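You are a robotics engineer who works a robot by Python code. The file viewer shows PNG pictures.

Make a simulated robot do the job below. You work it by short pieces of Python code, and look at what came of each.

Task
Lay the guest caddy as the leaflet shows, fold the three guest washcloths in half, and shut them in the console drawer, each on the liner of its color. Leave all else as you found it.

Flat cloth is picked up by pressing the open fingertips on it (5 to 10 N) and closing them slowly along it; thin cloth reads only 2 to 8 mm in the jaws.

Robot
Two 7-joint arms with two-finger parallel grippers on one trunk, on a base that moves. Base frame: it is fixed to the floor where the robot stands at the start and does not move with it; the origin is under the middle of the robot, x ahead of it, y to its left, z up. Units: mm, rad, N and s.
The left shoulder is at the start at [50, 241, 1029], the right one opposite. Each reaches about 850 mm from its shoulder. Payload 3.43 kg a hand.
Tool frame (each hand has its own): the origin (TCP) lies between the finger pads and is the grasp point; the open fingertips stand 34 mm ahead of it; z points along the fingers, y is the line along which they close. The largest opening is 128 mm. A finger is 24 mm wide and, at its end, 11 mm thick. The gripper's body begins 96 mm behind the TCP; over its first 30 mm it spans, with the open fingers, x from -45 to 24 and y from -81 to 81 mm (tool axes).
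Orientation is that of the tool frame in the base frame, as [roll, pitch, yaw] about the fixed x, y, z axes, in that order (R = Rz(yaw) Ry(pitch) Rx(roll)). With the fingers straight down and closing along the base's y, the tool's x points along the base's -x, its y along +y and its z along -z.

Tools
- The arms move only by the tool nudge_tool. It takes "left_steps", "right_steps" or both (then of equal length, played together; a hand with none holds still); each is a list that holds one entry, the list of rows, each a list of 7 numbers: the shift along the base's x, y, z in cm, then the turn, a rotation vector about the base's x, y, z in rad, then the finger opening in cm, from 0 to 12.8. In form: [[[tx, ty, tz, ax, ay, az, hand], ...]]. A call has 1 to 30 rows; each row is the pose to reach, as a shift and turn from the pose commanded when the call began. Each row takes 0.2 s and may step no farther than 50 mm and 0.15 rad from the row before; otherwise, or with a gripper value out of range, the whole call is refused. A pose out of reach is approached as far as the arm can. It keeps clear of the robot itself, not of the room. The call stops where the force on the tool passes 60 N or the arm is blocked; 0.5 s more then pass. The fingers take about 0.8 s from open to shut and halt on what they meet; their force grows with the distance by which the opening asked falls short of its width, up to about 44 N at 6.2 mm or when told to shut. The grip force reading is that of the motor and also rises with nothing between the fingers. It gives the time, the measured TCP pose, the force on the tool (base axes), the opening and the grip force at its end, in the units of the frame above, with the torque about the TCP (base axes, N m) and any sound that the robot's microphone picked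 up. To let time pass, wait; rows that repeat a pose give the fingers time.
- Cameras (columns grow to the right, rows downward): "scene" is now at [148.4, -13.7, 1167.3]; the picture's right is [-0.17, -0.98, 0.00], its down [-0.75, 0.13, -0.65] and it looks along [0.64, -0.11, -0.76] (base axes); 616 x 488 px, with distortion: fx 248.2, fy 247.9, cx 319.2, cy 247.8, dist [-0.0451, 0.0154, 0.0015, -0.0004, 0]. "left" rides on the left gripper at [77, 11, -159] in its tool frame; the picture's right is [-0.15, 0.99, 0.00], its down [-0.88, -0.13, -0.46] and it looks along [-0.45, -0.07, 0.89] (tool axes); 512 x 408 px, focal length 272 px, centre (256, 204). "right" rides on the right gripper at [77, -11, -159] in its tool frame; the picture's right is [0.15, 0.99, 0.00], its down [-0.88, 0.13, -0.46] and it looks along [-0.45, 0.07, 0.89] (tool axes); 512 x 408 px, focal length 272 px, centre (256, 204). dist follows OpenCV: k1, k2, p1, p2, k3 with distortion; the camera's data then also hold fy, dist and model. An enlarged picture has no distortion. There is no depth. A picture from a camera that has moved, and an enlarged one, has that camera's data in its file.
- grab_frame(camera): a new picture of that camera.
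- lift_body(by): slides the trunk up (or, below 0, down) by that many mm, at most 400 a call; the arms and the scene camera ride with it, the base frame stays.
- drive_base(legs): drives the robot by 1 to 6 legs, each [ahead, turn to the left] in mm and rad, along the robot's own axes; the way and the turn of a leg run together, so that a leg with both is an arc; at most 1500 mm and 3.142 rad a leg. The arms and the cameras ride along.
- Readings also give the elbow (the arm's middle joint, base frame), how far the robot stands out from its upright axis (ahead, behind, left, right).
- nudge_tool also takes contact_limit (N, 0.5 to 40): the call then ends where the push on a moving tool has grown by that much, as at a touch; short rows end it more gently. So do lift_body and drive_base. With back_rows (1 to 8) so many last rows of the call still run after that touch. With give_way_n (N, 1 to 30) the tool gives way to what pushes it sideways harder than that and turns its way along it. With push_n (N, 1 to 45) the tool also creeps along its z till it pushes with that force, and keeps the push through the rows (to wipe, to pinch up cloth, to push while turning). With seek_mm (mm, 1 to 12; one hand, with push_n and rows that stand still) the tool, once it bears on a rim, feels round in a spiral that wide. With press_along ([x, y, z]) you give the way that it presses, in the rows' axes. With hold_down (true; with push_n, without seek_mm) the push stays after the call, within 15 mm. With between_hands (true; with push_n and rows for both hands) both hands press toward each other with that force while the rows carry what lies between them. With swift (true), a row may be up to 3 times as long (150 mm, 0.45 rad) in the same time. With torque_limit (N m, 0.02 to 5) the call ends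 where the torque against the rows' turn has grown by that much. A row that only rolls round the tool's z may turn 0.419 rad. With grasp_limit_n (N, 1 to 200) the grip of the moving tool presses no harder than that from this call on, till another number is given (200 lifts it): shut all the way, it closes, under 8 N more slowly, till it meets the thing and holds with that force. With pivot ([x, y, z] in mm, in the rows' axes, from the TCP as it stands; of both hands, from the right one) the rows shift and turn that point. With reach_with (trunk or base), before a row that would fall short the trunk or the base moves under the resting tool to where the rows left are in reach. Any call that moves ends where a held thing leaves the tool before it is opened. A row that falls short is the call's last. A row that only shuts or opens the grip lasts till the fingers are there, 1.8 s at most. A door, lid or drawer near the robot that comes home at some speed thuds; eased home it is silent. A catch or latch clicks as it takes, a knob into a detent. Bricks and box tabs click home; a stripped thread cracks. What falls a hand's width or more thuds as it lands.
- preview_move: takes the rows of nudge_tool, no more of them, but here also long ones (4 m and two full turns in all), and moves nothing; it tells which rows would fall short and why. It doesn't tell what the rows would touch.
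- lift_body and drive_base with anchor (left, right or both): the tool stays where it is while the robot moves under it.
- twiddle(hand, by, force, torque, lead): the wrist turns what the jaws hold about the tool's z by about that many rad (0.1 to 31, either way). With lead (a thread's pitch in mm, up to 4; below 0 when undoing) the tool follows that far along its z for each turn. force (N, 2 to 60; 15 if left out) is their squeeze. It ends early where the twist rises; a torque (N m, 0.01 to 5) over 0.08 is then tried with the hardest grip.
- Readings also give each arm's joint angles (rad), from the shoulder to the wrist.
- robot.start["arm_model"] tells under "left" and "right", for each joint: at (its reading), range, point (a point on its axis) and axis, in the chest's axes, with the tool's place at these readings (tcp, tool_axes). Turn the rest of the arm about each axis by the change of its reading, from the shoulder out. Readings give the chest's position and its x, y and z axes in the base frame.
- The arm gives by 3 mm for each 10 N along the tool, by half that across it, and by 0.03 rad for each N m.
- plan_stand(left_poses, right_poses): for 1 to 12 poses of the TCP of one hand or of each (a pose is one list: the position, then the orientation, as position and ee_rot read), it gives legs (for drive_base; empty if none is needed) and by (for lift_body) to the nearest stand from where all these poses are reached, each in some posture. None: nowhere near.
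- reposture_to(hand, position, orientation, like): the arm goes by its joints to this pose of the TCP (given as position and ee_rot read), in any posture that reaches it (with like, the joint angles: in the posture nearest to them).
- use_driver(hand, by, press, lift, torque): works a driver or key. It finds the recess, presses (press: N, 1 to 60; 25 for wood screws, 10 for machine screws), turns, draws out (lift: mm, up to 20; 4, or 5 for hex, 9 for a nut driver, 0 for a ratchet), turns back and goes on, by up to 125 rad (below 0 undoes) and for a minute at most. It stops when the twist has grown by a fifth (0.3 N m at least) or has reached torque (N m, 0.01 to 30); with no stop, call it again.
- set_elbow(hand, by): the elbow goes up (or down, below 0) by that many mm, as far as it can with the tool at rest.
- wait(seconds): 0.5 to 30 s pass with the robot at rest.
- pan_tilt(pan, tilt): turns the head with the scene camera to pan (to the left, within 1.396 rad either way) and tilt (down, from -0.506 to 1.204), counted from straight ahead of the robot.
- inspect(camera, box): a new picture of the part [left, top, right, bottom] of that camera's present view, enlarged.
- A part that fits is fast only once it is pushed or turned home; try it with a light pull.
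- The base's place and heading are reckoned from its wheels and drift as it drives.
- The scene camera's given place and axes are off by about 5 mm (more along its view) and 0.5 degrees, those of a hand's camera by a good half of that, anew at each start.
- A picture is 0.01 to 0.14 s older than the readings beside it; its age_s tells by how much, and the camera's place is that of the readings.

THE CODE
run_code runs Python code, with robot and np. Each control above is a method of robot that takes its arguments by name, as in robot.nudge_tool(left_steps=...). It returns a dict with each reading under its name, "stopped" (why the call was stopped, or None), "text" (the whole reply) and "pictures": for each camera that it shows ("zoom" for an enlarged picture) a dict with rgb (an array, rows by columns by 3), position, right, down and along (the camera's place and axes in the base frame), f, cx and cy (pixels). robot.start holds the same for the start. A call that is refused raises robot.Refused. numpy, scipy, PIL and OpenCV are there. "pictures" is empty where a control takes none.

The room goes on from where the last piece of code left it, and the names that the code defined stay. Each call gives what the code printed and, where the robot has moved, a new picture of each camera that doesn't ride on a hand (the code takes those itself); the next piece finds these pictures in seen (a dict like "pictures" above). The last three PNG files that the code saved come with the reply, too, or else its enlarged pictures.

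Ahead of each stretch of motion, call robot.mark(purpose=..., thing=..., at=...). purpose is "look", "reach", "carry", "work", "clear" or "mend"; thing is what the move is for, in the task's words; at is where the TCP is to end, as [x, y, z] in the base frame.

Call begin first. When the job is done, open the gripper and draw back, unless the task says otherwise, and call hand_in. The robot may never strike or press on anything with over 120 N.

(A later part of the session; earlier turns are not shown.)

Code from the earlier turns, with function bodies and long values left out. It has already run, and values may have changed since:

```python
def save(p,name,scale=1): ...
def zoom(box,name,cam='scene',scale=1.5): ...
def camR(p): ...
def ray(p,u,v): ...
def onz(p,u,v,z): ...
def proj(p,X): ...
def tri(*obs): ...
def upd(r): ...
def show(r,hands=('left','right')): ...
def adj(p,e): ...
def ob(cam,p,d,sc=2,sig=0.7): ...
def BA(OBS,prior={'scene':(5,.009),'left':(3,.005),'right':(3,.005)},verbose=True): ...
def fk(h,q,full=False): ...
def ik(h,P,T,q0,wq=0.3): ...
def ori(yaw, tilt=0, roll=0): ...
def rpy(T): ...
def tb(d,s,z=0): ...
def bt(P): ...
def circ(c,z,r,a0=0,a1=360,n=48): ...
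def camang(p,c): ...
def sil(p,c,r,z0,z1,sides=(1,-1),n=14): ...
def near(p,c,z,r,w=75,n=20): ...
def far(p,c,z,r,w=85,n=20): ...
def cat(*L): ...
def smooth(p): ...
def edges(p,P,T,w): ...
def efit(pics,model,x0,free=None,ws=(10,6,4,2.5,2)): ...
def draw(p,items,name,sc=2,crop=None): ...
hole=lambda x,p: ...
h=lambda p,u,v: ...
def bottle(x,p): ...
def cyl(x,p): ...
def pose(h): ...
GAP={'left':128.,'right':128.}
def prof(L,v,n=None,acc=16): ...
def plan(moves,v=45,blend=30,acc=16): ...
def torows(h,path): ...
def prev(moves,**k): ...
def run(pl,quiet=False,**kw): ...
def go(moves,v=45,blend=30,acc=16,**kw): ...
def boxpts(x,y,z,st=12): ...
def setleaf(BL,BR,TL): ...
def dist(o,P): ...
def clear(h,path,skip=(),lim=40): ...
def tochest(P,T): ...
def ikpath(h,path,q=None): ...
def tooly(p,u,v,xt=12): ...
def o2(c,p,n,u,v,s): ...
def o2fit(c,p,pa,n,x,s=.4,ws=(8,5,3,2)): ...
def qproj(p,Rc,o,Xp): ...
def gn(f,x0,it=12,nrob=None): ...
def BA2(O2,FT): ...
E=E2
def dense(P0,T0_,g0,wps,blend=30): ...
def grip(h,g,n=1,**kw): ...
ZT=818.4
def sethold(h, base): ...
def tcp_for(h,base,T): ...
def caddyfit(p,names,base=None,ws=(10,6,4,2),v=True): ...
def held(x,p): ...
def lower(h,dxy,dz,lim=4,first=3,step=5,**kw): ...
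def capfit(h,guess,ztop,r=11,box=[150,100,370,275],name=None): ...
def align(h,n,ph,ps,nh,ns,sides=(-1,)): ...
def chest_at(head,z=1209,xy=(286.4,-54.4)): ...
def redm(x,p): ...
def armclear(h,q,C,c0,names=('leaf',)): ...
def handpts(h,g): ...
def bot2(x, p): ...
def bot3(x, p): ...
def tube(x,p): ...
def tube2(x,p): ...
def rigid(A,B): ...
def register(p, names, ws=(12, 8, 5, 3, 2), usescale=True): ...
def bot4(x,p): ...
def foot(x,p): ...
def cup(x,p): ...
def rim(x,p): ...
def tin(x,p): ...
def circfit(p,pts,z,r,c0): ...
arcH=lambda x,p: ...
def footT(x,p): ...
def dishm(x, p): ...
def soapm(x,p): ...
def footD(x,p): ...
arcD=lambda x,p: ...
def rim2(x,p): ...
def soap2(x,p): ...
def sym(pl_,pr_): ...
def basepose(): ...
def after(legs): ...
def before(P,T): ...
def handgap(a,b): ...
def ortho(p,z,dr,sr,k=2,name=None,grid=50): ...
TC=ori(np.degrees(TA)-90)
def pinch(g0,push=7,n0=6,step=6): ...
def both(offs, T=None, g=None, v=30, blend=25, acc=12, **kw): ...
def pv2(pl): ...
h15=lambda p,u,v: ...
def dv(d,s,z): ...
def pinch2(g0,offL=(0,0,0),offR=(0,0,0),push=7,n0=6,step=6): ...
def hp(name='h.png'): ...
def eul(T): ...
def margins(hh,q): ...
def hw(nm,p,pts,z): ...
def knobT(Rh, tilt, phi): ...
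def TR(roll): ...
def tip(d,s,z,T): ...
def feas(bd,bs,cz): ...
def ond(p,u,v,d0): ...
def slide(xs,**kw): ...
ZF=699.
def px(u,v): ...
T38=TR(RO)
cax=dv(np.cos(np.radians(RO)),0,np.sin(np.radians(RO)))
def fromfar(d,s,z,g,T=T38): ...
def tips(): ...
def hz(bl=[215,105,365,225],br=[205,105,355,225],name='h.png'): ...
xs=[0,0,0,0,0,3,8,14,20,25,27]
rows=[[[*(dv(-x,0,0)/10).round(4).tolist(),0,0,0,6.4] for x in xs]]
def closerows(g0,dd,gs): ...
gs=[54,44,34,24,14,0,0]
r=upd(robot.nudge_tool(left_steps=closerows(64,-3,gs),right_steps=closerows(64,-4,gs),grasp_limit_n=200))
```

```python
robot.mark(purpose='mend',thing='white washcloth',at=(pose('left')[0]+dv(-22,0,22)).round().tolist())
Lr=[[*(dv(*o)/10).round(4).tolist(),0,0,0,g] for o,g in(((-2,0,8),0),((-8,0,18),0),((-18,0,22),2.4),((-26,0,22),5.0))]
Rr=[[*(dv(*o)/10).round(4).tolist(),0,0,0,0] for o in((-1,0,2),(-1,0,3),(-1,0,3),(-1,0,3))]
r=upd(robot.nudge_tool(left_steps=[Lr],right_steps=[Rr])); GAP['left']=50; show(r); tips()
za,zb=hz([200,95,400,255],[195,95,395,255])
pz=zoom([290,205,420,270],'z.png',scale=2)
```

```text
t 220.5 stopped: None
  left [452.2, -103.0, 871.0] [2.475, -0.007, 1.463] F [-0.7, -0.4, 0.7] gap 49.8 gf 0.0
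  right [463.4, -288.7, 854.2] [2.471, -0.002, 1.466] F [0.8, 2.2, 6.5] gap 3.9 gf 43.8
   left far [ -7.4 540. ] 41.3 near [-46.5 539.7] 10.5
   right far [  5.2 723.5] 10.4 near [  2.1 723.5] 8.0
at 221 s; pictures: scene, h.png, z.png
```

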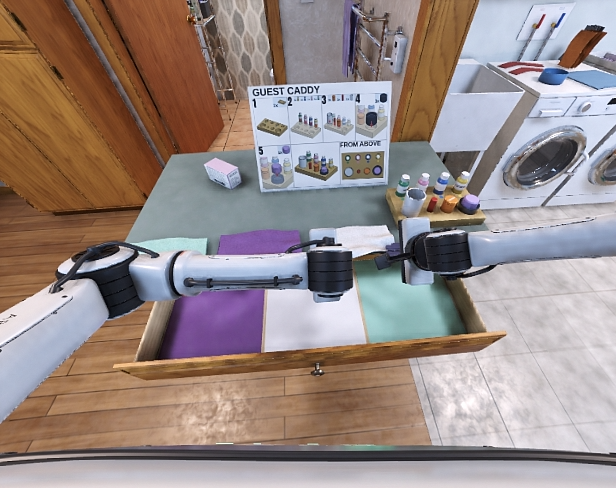

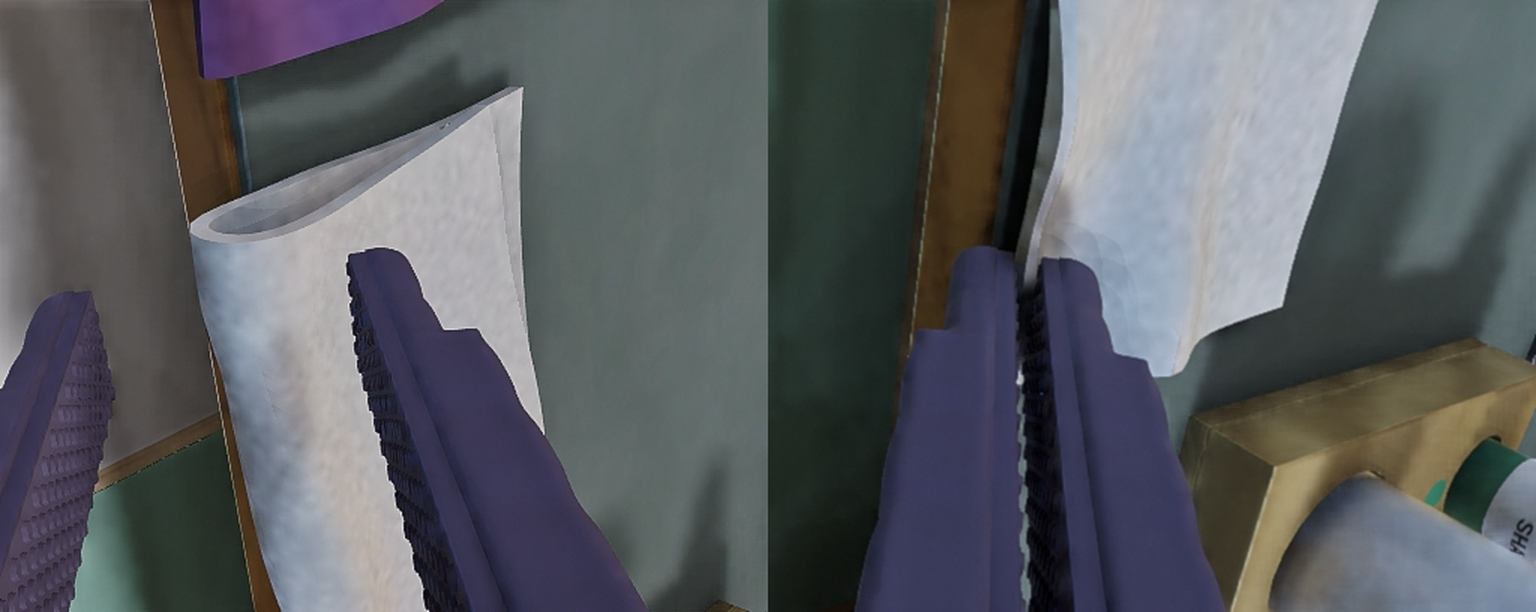

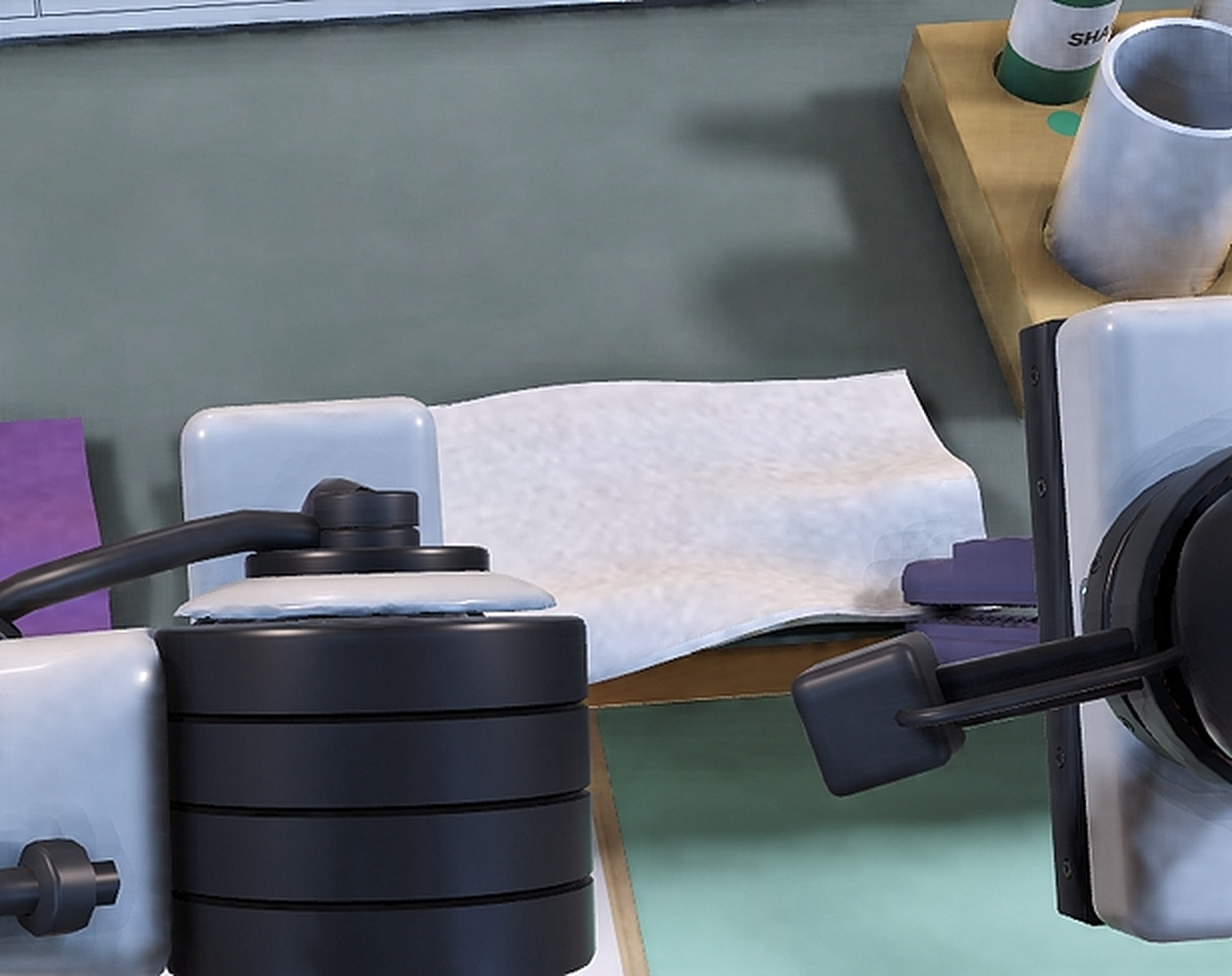

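```python
zl=adj(za,E['left'])
def zp(u,v): return (u+.5)/1.5-.5,(v+.5)/1.5-.5
print('edge',bt(onz(zl,*zp(233,85),ZT)),bt(onz(zl,*zp(243,190),ZT)))
for z in(0,5,10): print('apex',z,bt(onz(zl,*zp(191,228),ZT+z)),bt(onz(zl,*zp(215,370),ZT+z)))
print('bottom far corner',bt(onz(zl,*zp(522,88),ZT+4)))
T55=TR(55)
def fromc(d,s,z,T): return tb(d,s,ZT+z)-34*T[:,2]
pl=plan({'left':[(fromc(-25,537,8,T55),T55,56),(fromc(3,537,7,T55),T55,56)]},v=18,blend=8,acc=8)
print(pv2(pl),[handgap(a_,(*pose('right'),4)) for a_ in pl['left']])
for P,T,g in pl['left']:
    c=T[:,1]*np.sign(T[:,1]@dv(1,0,1)); C=P+34*T[:,2]; print(bt(C-g/2*c)[0],round((C-g/2*c)[2]-ZT),'|',bt(C+g/2*c)[0],round((C+g/2*c)[2]-ZT))
```

```text
edge [  5.5 500.6] [  4.1 523.5]
apex 0 [-11.7 527.6] [-11.7 562.2]
apex 5 [-15.  525.8] [-15.1 559.6]
apex 10 [-18.4 524.1] [-18.5 556.9]
bottom far corner [ 98.8 522.1]
every row is in reach [29, 29, 30, 30, 31, 31, 32, 32, 32]
-48.3 7 | -5.1 42
-47.1 3 | -5.5 40
-45.8 -1 | -6.1 38
-44.4 -5 | -6.7 36
-43.1 -9 | -7.5 34
-41.8 -13 | -8.4 32
-34.2 -15 | -2.1 31
-20.1 -16 | 12.0 30
-13.1 -16 | 19.1 30
at 221 s; pictures: scene
```

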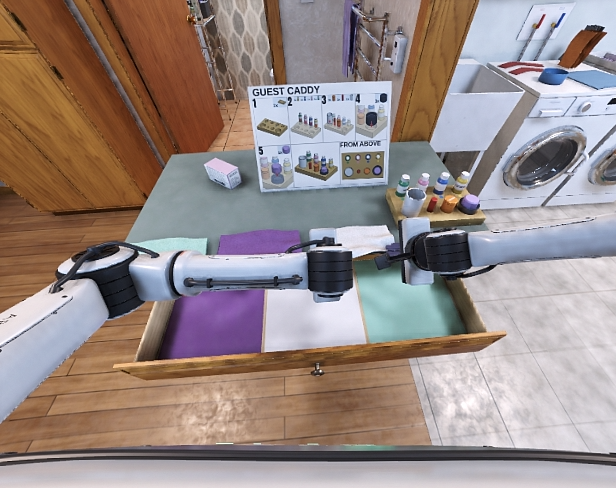

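```python
pl=plan({'left':[(fromc(-25,538,8,T55),T55,56),(fromc(4,538,7.5,T55),T55,56)]},v=22,blend=8,acc=10)
robot.mark(purpose='mend',thing='white washcloth',at=fromc(4,538,7.5,T55).round().tolist())
r=run(pl); tips()
za,zb=hz([180,95,400,270],[195,95,395,255],'h1.png')
```

```text
t 222.4 stopped: None
  left [478.4, -103.7, 847.0] [2.188, 0.006, 1.474] F [-1.4, -0.4, 0.5] gap 57.0 gf 0.1
   off [ 2.  -0.2  1.6] [-0.31  0.4   0.43] q [1.014, 0.192, -1.73, 1.71, 0.044, -1.578, 0.211]
   left far [ 22.4 537.6] 32.2 near [-10.6 538.1] -14.3
   right far [  5.2 723.5] 10.4 near [  2.1 723.5] 8.0
at 222 s; pictures: scene, h1.png
```

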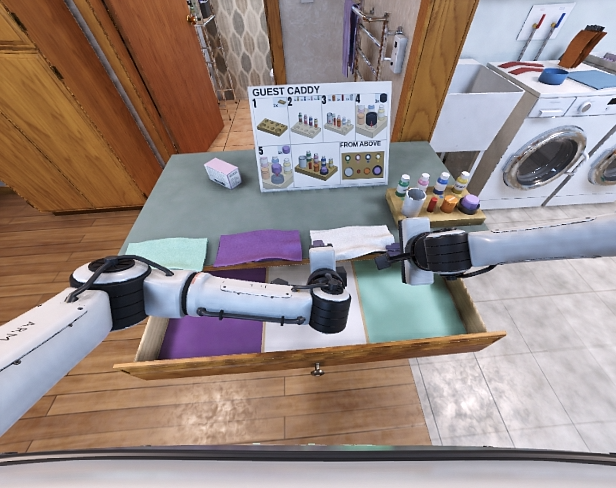

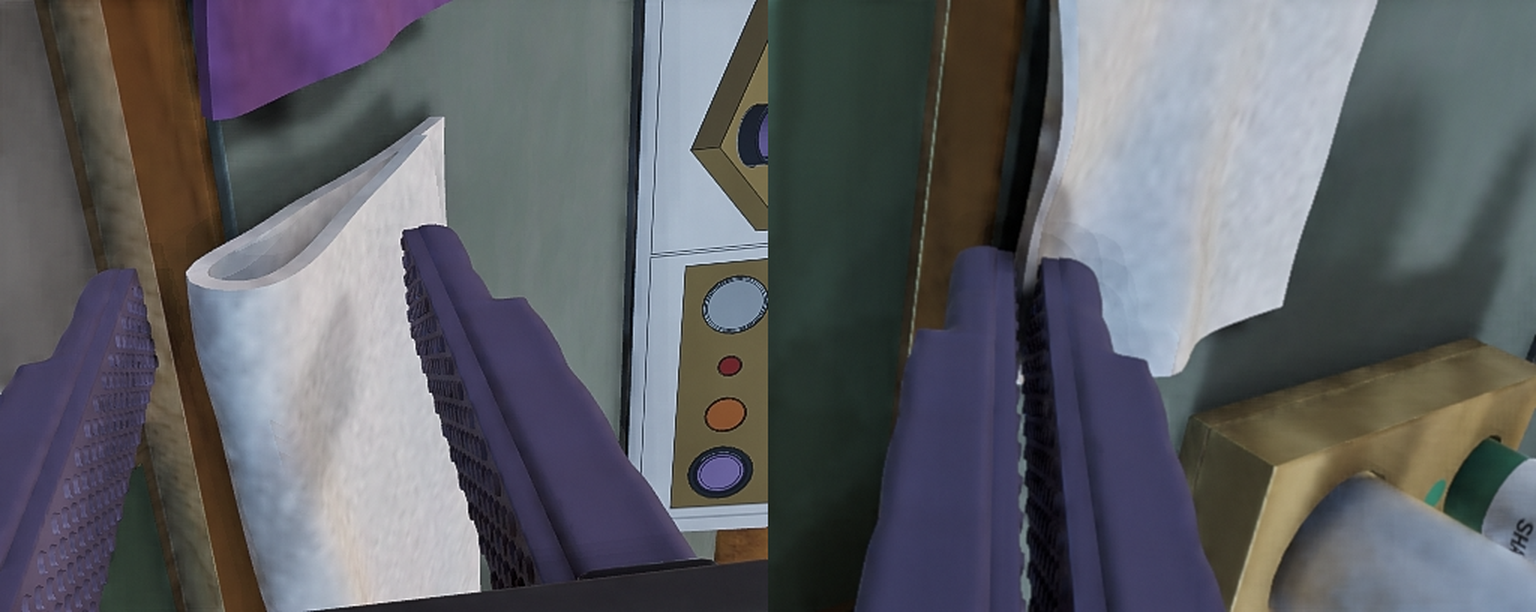

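```python
rows=[[[0,0,0,0,0,0,g] for g in(4.2,2.8,1.4,0,0)]]
r=upd(robot.nudge_tool(left_steps=rows)); GAP['left']=0; show(r); tips()
za,zb=hz([180,95,400,270],[195,95,395,255],'h1.png')
```

```text
t 229.2 stopped: None
  left [479.4, -101.5, 848.0] [2.177, 0.001, 1.473] F [0.9, -0.8, 2.7] gap 6.2 gf 20.0
  right [463.4, -288.7, 854.2] [2.471, -0.002, 1.466] F [0.0, 1.9, 6.0] gap 3.9 gf 43.8
   left far [  8.7 535.5] 12.8 near [  5.1 535.5] 7.7
   right far [  5.2 723.5] 10.4 near [  2.1 723.5] 8.0
at 229 s; pictures: scene, h1.png
```

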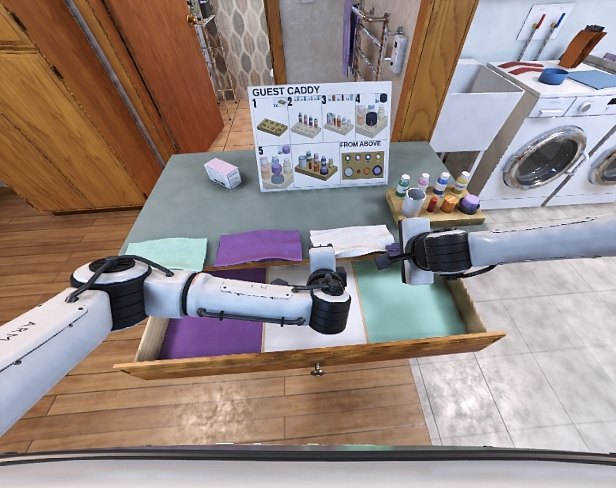

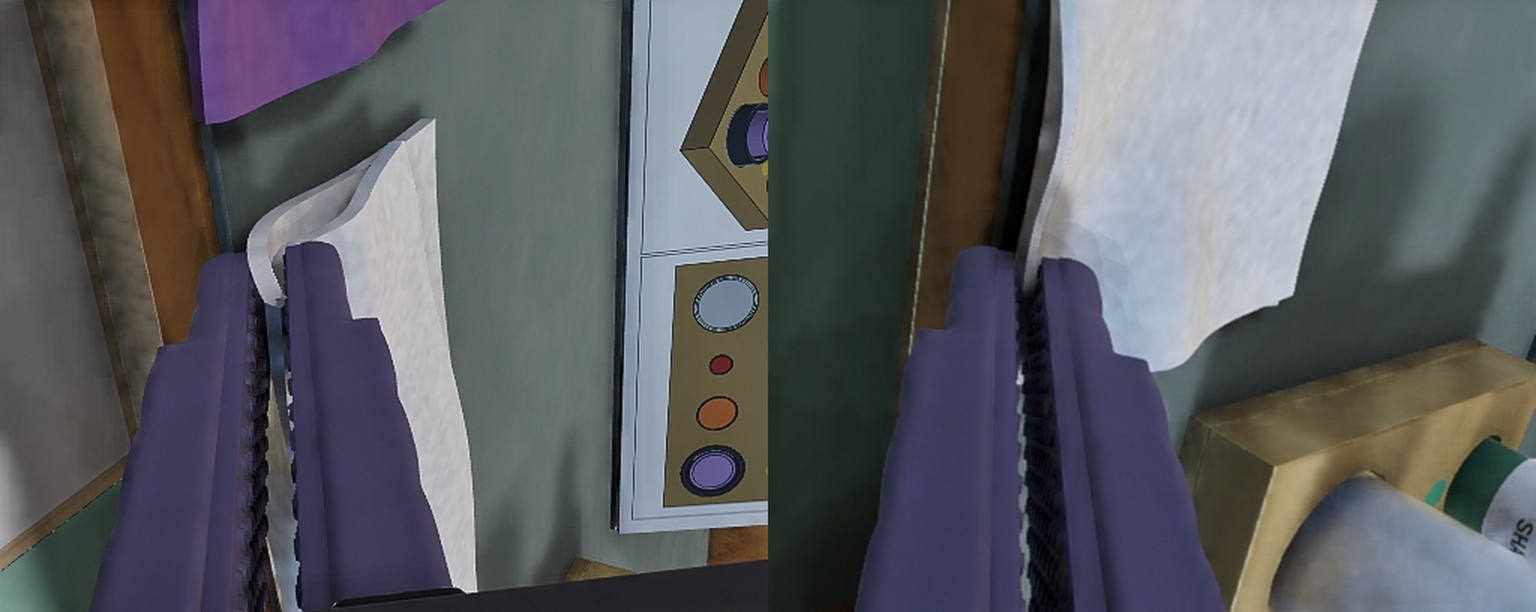

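```python
def tipc(k): P,T=pose(k); return P+34*T[:,2]
sl,sr=bt(tipc('left'))[1],bt(tipc('right'))[1]; print(sl,sr)
hw_=(sr-sl)/2+1
def carry(sl,sr,sc,hw_):
    mv={}
    for k,s0,s1 in(('left',sl,sc-hw_),('right',sr,sc+hw_)):
        mv[k]=[(fromc(-25,s0,42,TR(30)),TR(30),0),(fromc(-62,s0+.12*(s1-s0),72,TR(5)),TR(5),0),(fromc(-50,s1,15,TC),TC,0),(fromc(-42,s1,ZF+106-ZT,TC),TC,0)]
    return plan(mv,v=26,blend=25,acc=10)
pl=carry(sl,sr,515,hw_)
t=pv2(pl); hg=[handgap(a_,b_) for a_,b_ in zip(pl['left'],pl['right'])]; print(t,hg)
print([round(np.linalg.norm(a_[0]+34*a_[1][:,2]-b_[0]-34*b_[1][:,2])) for a_,b_ in zip(pl['left'],pl['right'])])
if 'every row' in t and min(hg)>22:
    robot.mark(purpose='carry',thing='white washcloth',at=tb(-152,515-hw_,ZF+47).round().tolist())
    r=run(pl); tips(); pl_,pr_=hp(); pz=zoom([230,230,410,370],'z.png')
```

```text
535.5 723.5
every row is in reach [32, 32, 32, 31, 30, 28, 27, 28, 28, 27, 21, 12, 10, 15, 20, 25, 33, 35, 35]
[188, 188, 189, 188, 186, 184, 183, 184, 184, 183, 176, 167, 166, 170, 175, 180, 188, 190, 190]
at 229 s; pictures: scene
```

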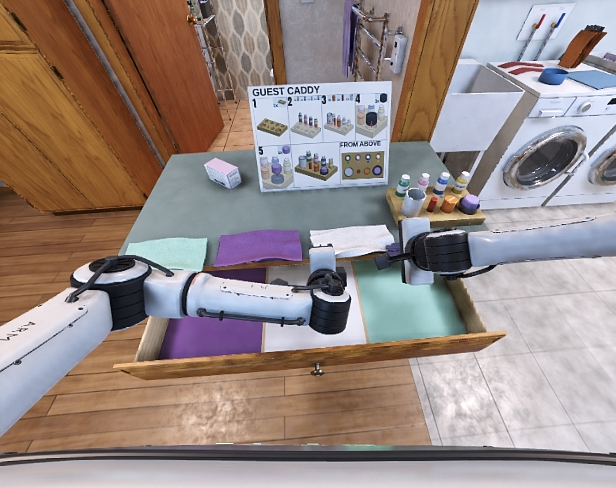

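```python
def rollof(T):
    z=T[:,2]; return np.degrees(np.arctan2(z@dv(1,0,0),-z[2]))
def pair(wps,v=26,blend=25,acc=10,span=None,g=0):
    # wps: (d,s of the left tip,z over table,roll); the right hand keeps its offset
    L_=plan({'left':[(fromc(d,s,z,TR(ro)),TR(ro),g) for d,s,z,ro in wps]},v=v,blend=blend,acc=acc)['left']
    o0=tipc('right')-tipc('left'); o1=dv(0,span or np.linalg.norm(o0),0); rr=rollof(pose('right')[1]); rl=rollof(pose('left')[1]); R_=[]
    for i,(P,T,gg) in enumerate(L_):
        f=min(1,(i+1)/5); ro=rollof(T); Tr=TR(ro*rr/rl if rl>5 else ro)
        R_.append((P+34*T[:,2]+o0*(1-f)+o1*f-34*Tr[:,2],Tr,gg))
    return {'left':L_,'right':R_}
s1=515-95
pl=pair([(-25,sl,42,30),(-62,sl-12,72,5),(-50,s1,15,0),(-42,s1,ZF+106-ZT,0)],span=190)
t=pv2(pl); hg=[handgap(a_,b_) for a_,b_ in zip(pl['left'],pl['right'])]; print(t,hg)
if 'every row' in t and min(hg)>22:
    robot.mark(purpose='carry',thing='white washcloth',at=tb(-152,s1,ZF+47).round().tolist())
    r=run(pl); tips(); pl_,pr_=hp(); pz=zoom([230,230,410,370],'z.png')
```

```text
every row is in reach [33, 33, 34, 34, 35, 35, 35, 35, 35, 35, 35, 35, 35, 35, 35, 35, 35, 35, 35]
t 233.5 stopped: None
  left [469.5, 14.6, 836.0] [-3.137, 0.002, 1.463] F [-0.4, -0.5, -0.6] gap 5.0 gf 43.7
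  right [449.7, -175.2, 836.3] [-3.138, 0.003, 1.465] F [0.2, 1.3, -0.5] gap 3.8 gf 44.0
   off [-1.1 -1.1 -3. ] [-0.09  0.27 -0.2 ] q [1.019, 0.447, -1.22, 1.545, 1.082, -1.637, -0.501]
   off [-1.1 -1.9 -2.7] [-0.15  0.22 -0.09] q [1.592, 0.267, -2.046, 1.405, -1.463, 1.117, -0.543]
   left far [-40.6 421.3] -16.4 near [-45.6 421.3] -16.4
   right far [-41.1 612.1] -16.1 near [-44.9 612.1] -16.1
at 235 s; pictures: scene, h.png, z.png
```

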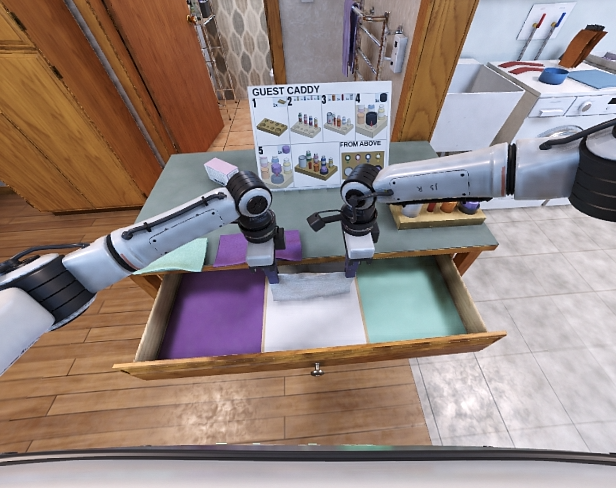

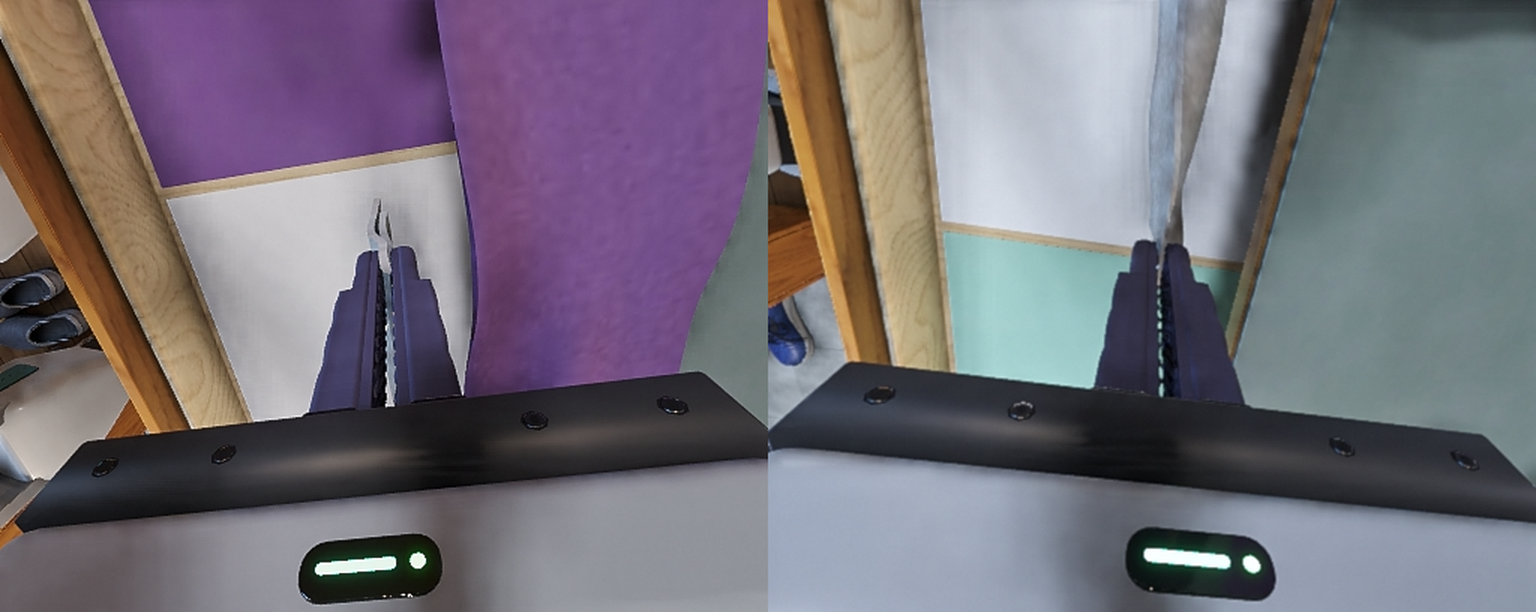

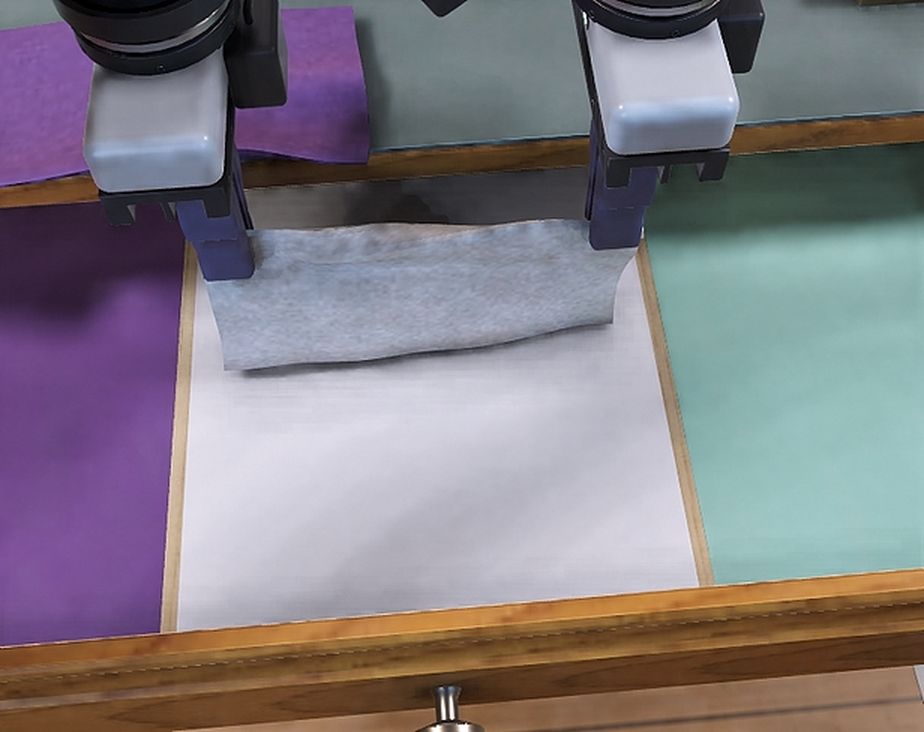

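```python
print('wall foot',[bt(w) for w in hw('left',pl_,[(165,198),(250,420)],ZF)],[bt(w) for w in hw('right',pr_,[(942,222),(956,370)],ZF)])
print('inner top',[bt(w) for w in hw('left',pl_,[(60,160),(185,430)],765)],[bt(w) for w in hw('right',pr_,[(850,160),(892,362)],765)])
print('liner edge',[bt(w) for w in hw('left',pl_,[(168,199),(457,153)],ZF)],[bt(w) for w in hw('right',pr_,[(942,222),(1243,262)],ZF)])
```

```text
wall foot [array([-201.9,  384.1]), array([-204.5,  596.5])] [array([-196.6,  642.8]), array([-196.5,  779.4])]
inner top [array([-212.6,  347.3]), array([-218.3,  542.6])] [array([-210.5,  591.4]), array([-207.7,  725. ])]
liner edge [array([-200. ,  385.1]), array([  8.4, 385.3])] [array([-196.6,  642.8]), array([ 32.1, 640.6])]
at 235 s; pictures: none, as the robot has not moved
```

```python
robot.mark(purpose='carry',thing='white washcloth',at=tb(-150,421,ZF+47).round().tolist())
pl=both([(-32,-1,-19),(-88,-1,-78),(-108,-1,-89)],v=18,acc=10)
t=pv2(pl); print(t)
if 'every row' in t:
    r=run(pl); tips(); pl_,pr_=hp()
```

```text
every row is in reach
t 237.7 stopped: None
  left [363.4, 24.8, 749.8] [-3.139, 0.006, 1.467] F [0.3, -0.9, 4.8] gap 5.1 gf 44.3
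  right [343.5, -163.3, 749.0] [-3.138, 0.003, 1.463] F [0.7, 0.9, 0.3] gap 3.8 gf 43.9
   off [ 1.2 -2.   2.8] [-0.24 -0.09  0.23] q [0.792, 0.539, -1.356, 1.801, 0.89, -1.508, -0.283]
   off [ 1.1 -0.3  1.7] [-0.   -0.   -0.11] q [1.484, 0.295, -2.213, 1.698, -1.772, 0.929, -0.15]
   left far [-147.1  422.3] -102.6 near [-152.2  422.3] -102.6
   right far [-148.   611.4] -103.4 near [-151.8  611.4] -103.4
at 238 s; pictures: scene, h.png
```

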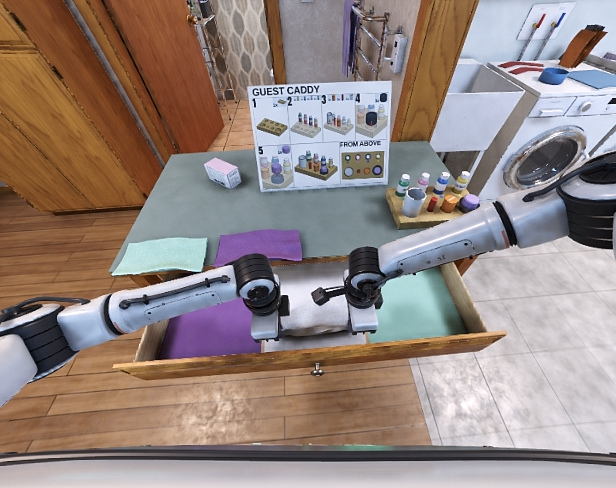

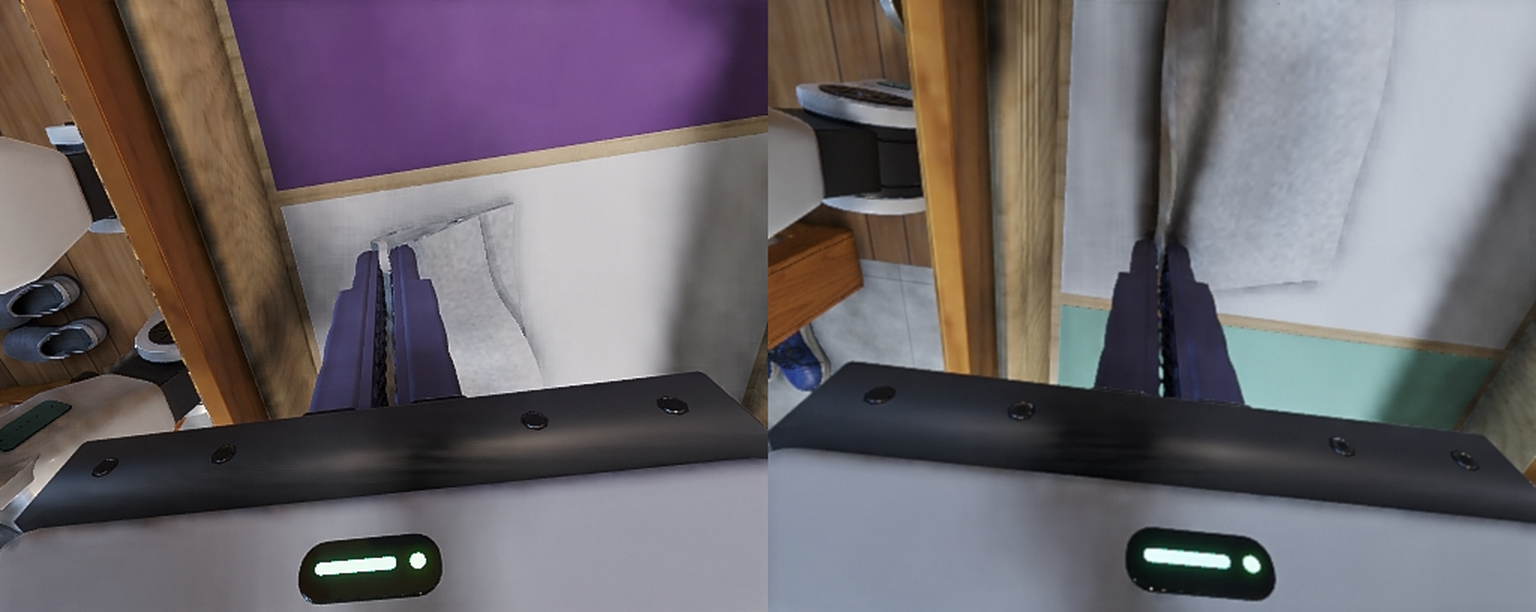

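```python
za,zb=hz([230,110,400,270],[240,100,440,230],'h1.png')
print([bt(w) for w in hw('left',pl_,[(513,204),(481,213)],ZF+5)],[bt(w) for w in hw('right',pr_,[(1316,284),(1336,281)],ZF+5)])
pz=zoom([250,270,390,370],'z.png')
```

```text
[array([-86.1, 400.4]), array([-102.1,  402.6])] [array([-59.7, 613.3]), array([-49.6, 610. ])]
at 238 s; pictures: h1.png, z.png
```

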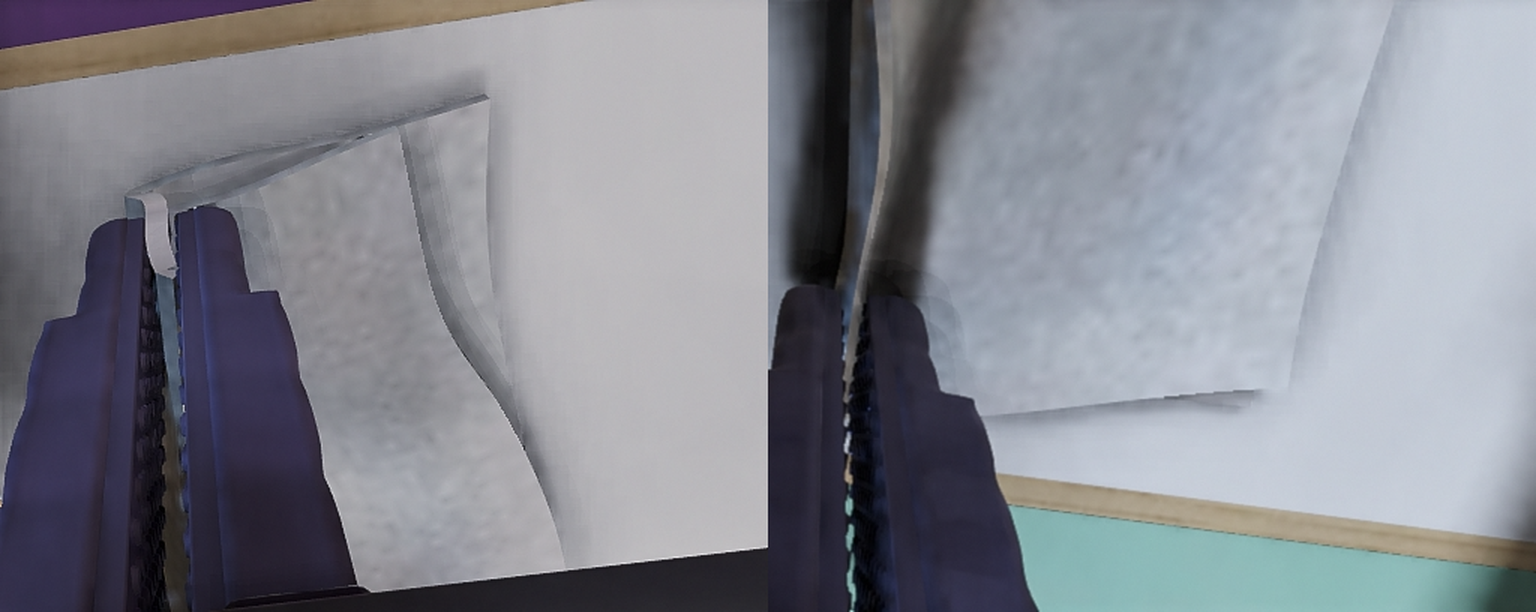

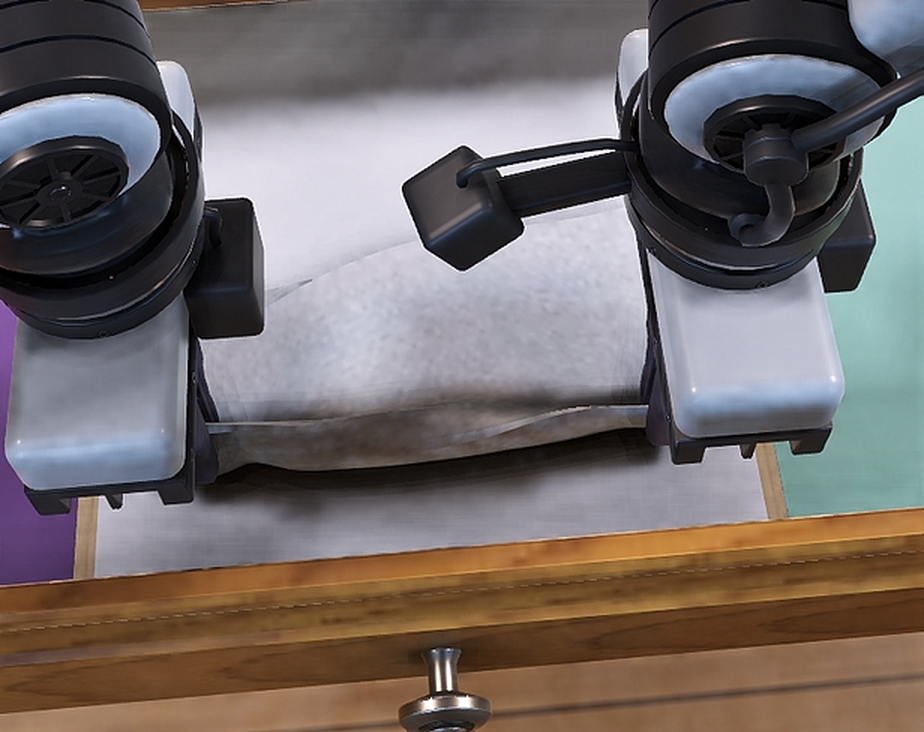

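```python
def lift2(wps,v=20,blend=20,acc=10):
    # wps: (d, s of left tip, height of left tip over the drawer floor, extra height of the right tip)
    L_=plan({'left':[(fromc(d,s,ZF-ZT+z,TC),TC,0) for d,s,z,e in wps]},v=v,blend=blend,acc=acc)['left']
    o0=tipc('right')-tipc('left'); R_=[]
    pts=np.array([tipc('left')]+[tb(d,s,ZF+z) for d,s,z,e in wps]); cum=np.r_[0,np.cumsum(np.linalg.norm(np.diff(pts,axis=0),axis=1))]
    es=[o0[2]]+[w[3] for w in wps]
    tp=np.array([tipc('left')]+[P+34*T[:,2] for P,T,g in L_]); c2=np.cumsum(np.linalg.norm(np.diff(tp,axis=0),axis=1)); c2*=cum[-1]/c2[-1]
    for i,(P,T,g) in enumerate(L_):
        f=min(1,(i+1)/4); o=o0*(1-f)+dv(0,190,0)*f; o[2]=np.interp(c2[i],cum,es); R_.append((P+o,T,g))
    return {'left':L_,'right':R_}
pl=lift2([(-120,421,70,0),(-75,421,115,-4),(-43,421,126,-8)],v=24)
t=pv2(pl); print(t)
if 'every row' in t:
    robot.mark(purpose='mend',thing='white washcloth',at=tb(-43,421,ZF+160).round().tolist())
    r=run(pl); tips(); za,zb=hz([200,100,320,200],[200,20,340,200],'h1.png'); pz=zoom([250,240,390,340],'z.png')
```

```text
every row is in reach
t 240.0 stopped: None
  left [467.4, 16.1, 856.2] [-3.139, -0.002, 1.467] F [-0.7, -2.4, 0.0] gap 5.0 gf 44.2
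  right [449.2, -174.3, 849.6] [-3.136, 0.001, 1.465] F [-0.9, 1.3, 0.0] gap 3.8 gf 44.0
   off [-2.1  1.3 -2.8] [0.13 0.14 0.03] q [1.047, 0.457, -1.208, 1.581, 1.105, -1.681, -0.48]
   off [-0.5 -0.1 -1.4] [-0.02  0.32 -0.09] q [1.62, 0.271, -2.042, 1.419, -1.442, 1.129, -0.543]
   left far [-42.8 419.9] 3.8 near [-47.8 419.9] 3.8
   right far [-41.8 611.2] -2.8 near [-45.6 611.2] -2.8
at 241 s; pictures: scene, h1.png, z.png
```

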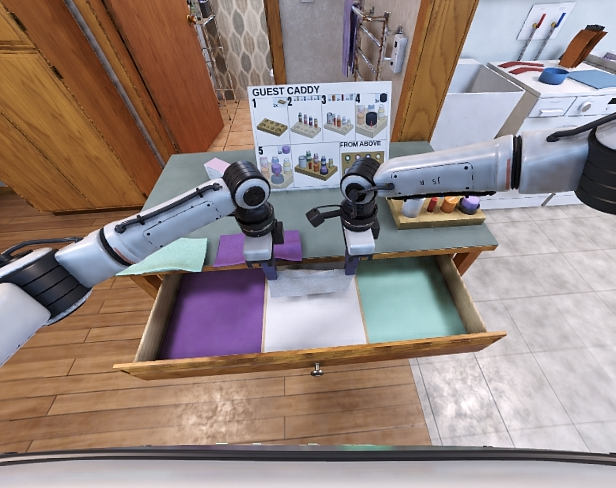

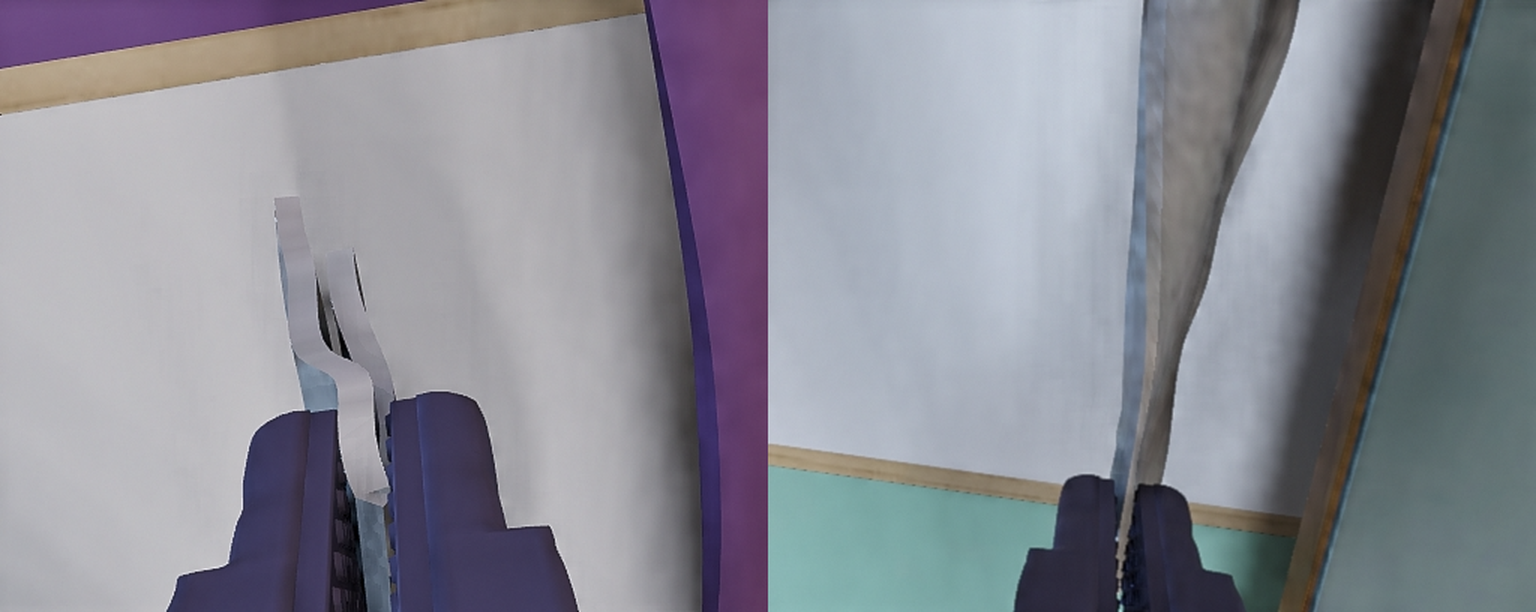

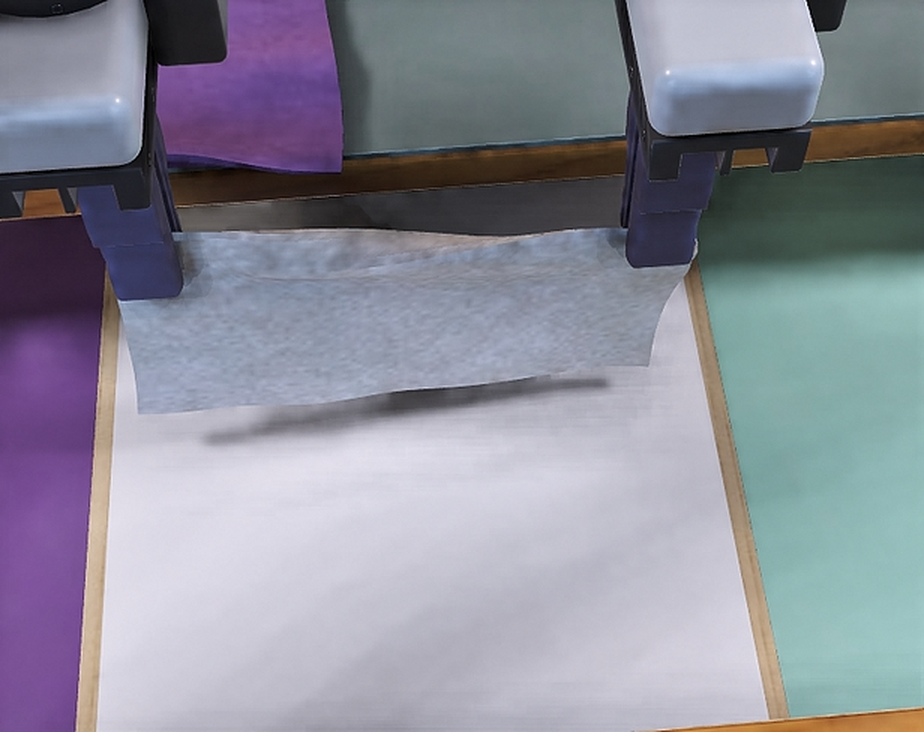

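```python
zl=adj(za,E['left']); zs=adj(pz,E['scene'])
X,e=tri((zl,*zp(283,198)),(zs,*zp(138,414))); print('near layer corner',bt(X),X[2]-tipc('left')[2],e)
def ons(p,u,v,s0):
    o,d=ray(p,u,v); n=dv(0,1,0); t=(tb(0,s0,0)-o)@n/(d@n); X=o+t*d; return np.r_[bt(X),X[2]].round(1)
s0=bt(X)[1]
print(ons(zl,*zp(287,198),s0),ons(zl,*zp(340,250),s0),tipc('left')[2])
for nm,uv in(('L',(138,414)),('mid',(400,392)),('R',(648,366))):
    print(nm,ond(zs,*zp(*uv),-47),ond(zs,*zp(*uv),-40))
```

```text
near layer corner [-58.2 401.2] -89.40018227117969 [0.4, 0.4]
[-57.3 401.2 734.7] [-47.6 401.2 775.8] 822.2001822711796
L [-47.  396.8 710.9] [-40.  394.3 697.6]
mid [-47.  508.7 713.4] [-40.  508.6 700.1]
R [-47.  614.9 720.4] [-40.  617.  707.3]
at 241 s; pictures: none, as the robot has not moved
```

```python
def sync(wl,wr,v=20,acc=10,smooth=2,g=0):
    # waypoints per hand: (d,s,z absolute of the fingertip centre,roll); both hands pass their n-th point together
    def st(k): P,T=pose(k); C=P+34*T[:,2]; return [*bt(C),C[2],rollof(T)]
    W=np.hstack([np.array([st('left')]+list(wl),float),np.array([st('right')]+list(wr),float)])
    for _ in range(smooth):
        Q=[W[0]]
        for i in range(len(W)-1):
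            if i>0: Q.append(.8*W[i]+.2*W[i+1])
            if i<len(W)-2: Q.append(.2*W[i]+.8*W[i+1])
        Q.append(W[-1]); W=np.array(Q)
    D=np.diff(W,axis=0); seg=np.max([np.linalg.norm(D[:,:3],axis=1),np.linalg.norm(D[:,4:7],axis=1),abs(D[:,3])*v/7,abs(D[:,7])*v/7],axis=0); cum=np.r_[0,np.cumsum(seg)]
    out={'left':[],'right':[]}
    for s in prof(cum[-1],v,acc=acc):
        w=np.array([np.interp(s,cum,W[:,j]) for j in range(8)])
        for k,o in(('left',w[:4]),('right',w[4:])):
            T=TR(o[3]); out[k].append((tb(*o[:3])-34*T[:,2],T,g))
    return out
wl=[(-48,422,ZF+109,0),(-80,422,ZF+102,0),(-102,422,ZF+87,0)]
wr=[(-48,612,ZF+112,0),(-80,612,ZF+110,0),(-102,611,ZF+108,0)]
pl=sync(wl,wr,v=16,acc=8)
t=pv2(pl); print(t,len(pl['left']))
if 'every row' in t:
    robot.mark(purpose='mend',thing='white washcloth',at=tb(-102,422,ZF+121).round().tolist())
    r=run(pl); tips(); za,zb=hz([210,90,380,225],[200,20,400,220],'h1.png'); pz=zoom([250,250,390,350],'z.png')
```

```text
every row is in reach 6
t 242.4 stopped: None
  left [411.6, 20.0, 819.7] [-3.139, -0.002, 1.467] F [0.2, -0.2, -0.2] gap 5.0 gf 43.9
  right [393.1, -168.4, 842.3] [-3.141, 0.004, 1.466] F [0.8, 0.6, -1.2] gap 3.8 gf 44.1
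   off [ 0.9  0.  -0.3] [0.13 0.14 0.03] q [0.932, 0.51, -1.253, 1.759, 1.03, -1.646, -0.353]
   off [ 2.1 -0.4  1.3] [-0.22  0.06 -0.03] q [1.648, 0.339, -2.089, 1.684, -1.55, 1.077, -0.33]
   left far [-98.7 421.8] -32.7 near [-103.7  421.8] -32.7
   right far [-98.  611.3] -10.1 near [-101.8  611.3] -10.1
at 243 s; pictures: scene, h1.png, z.png
```

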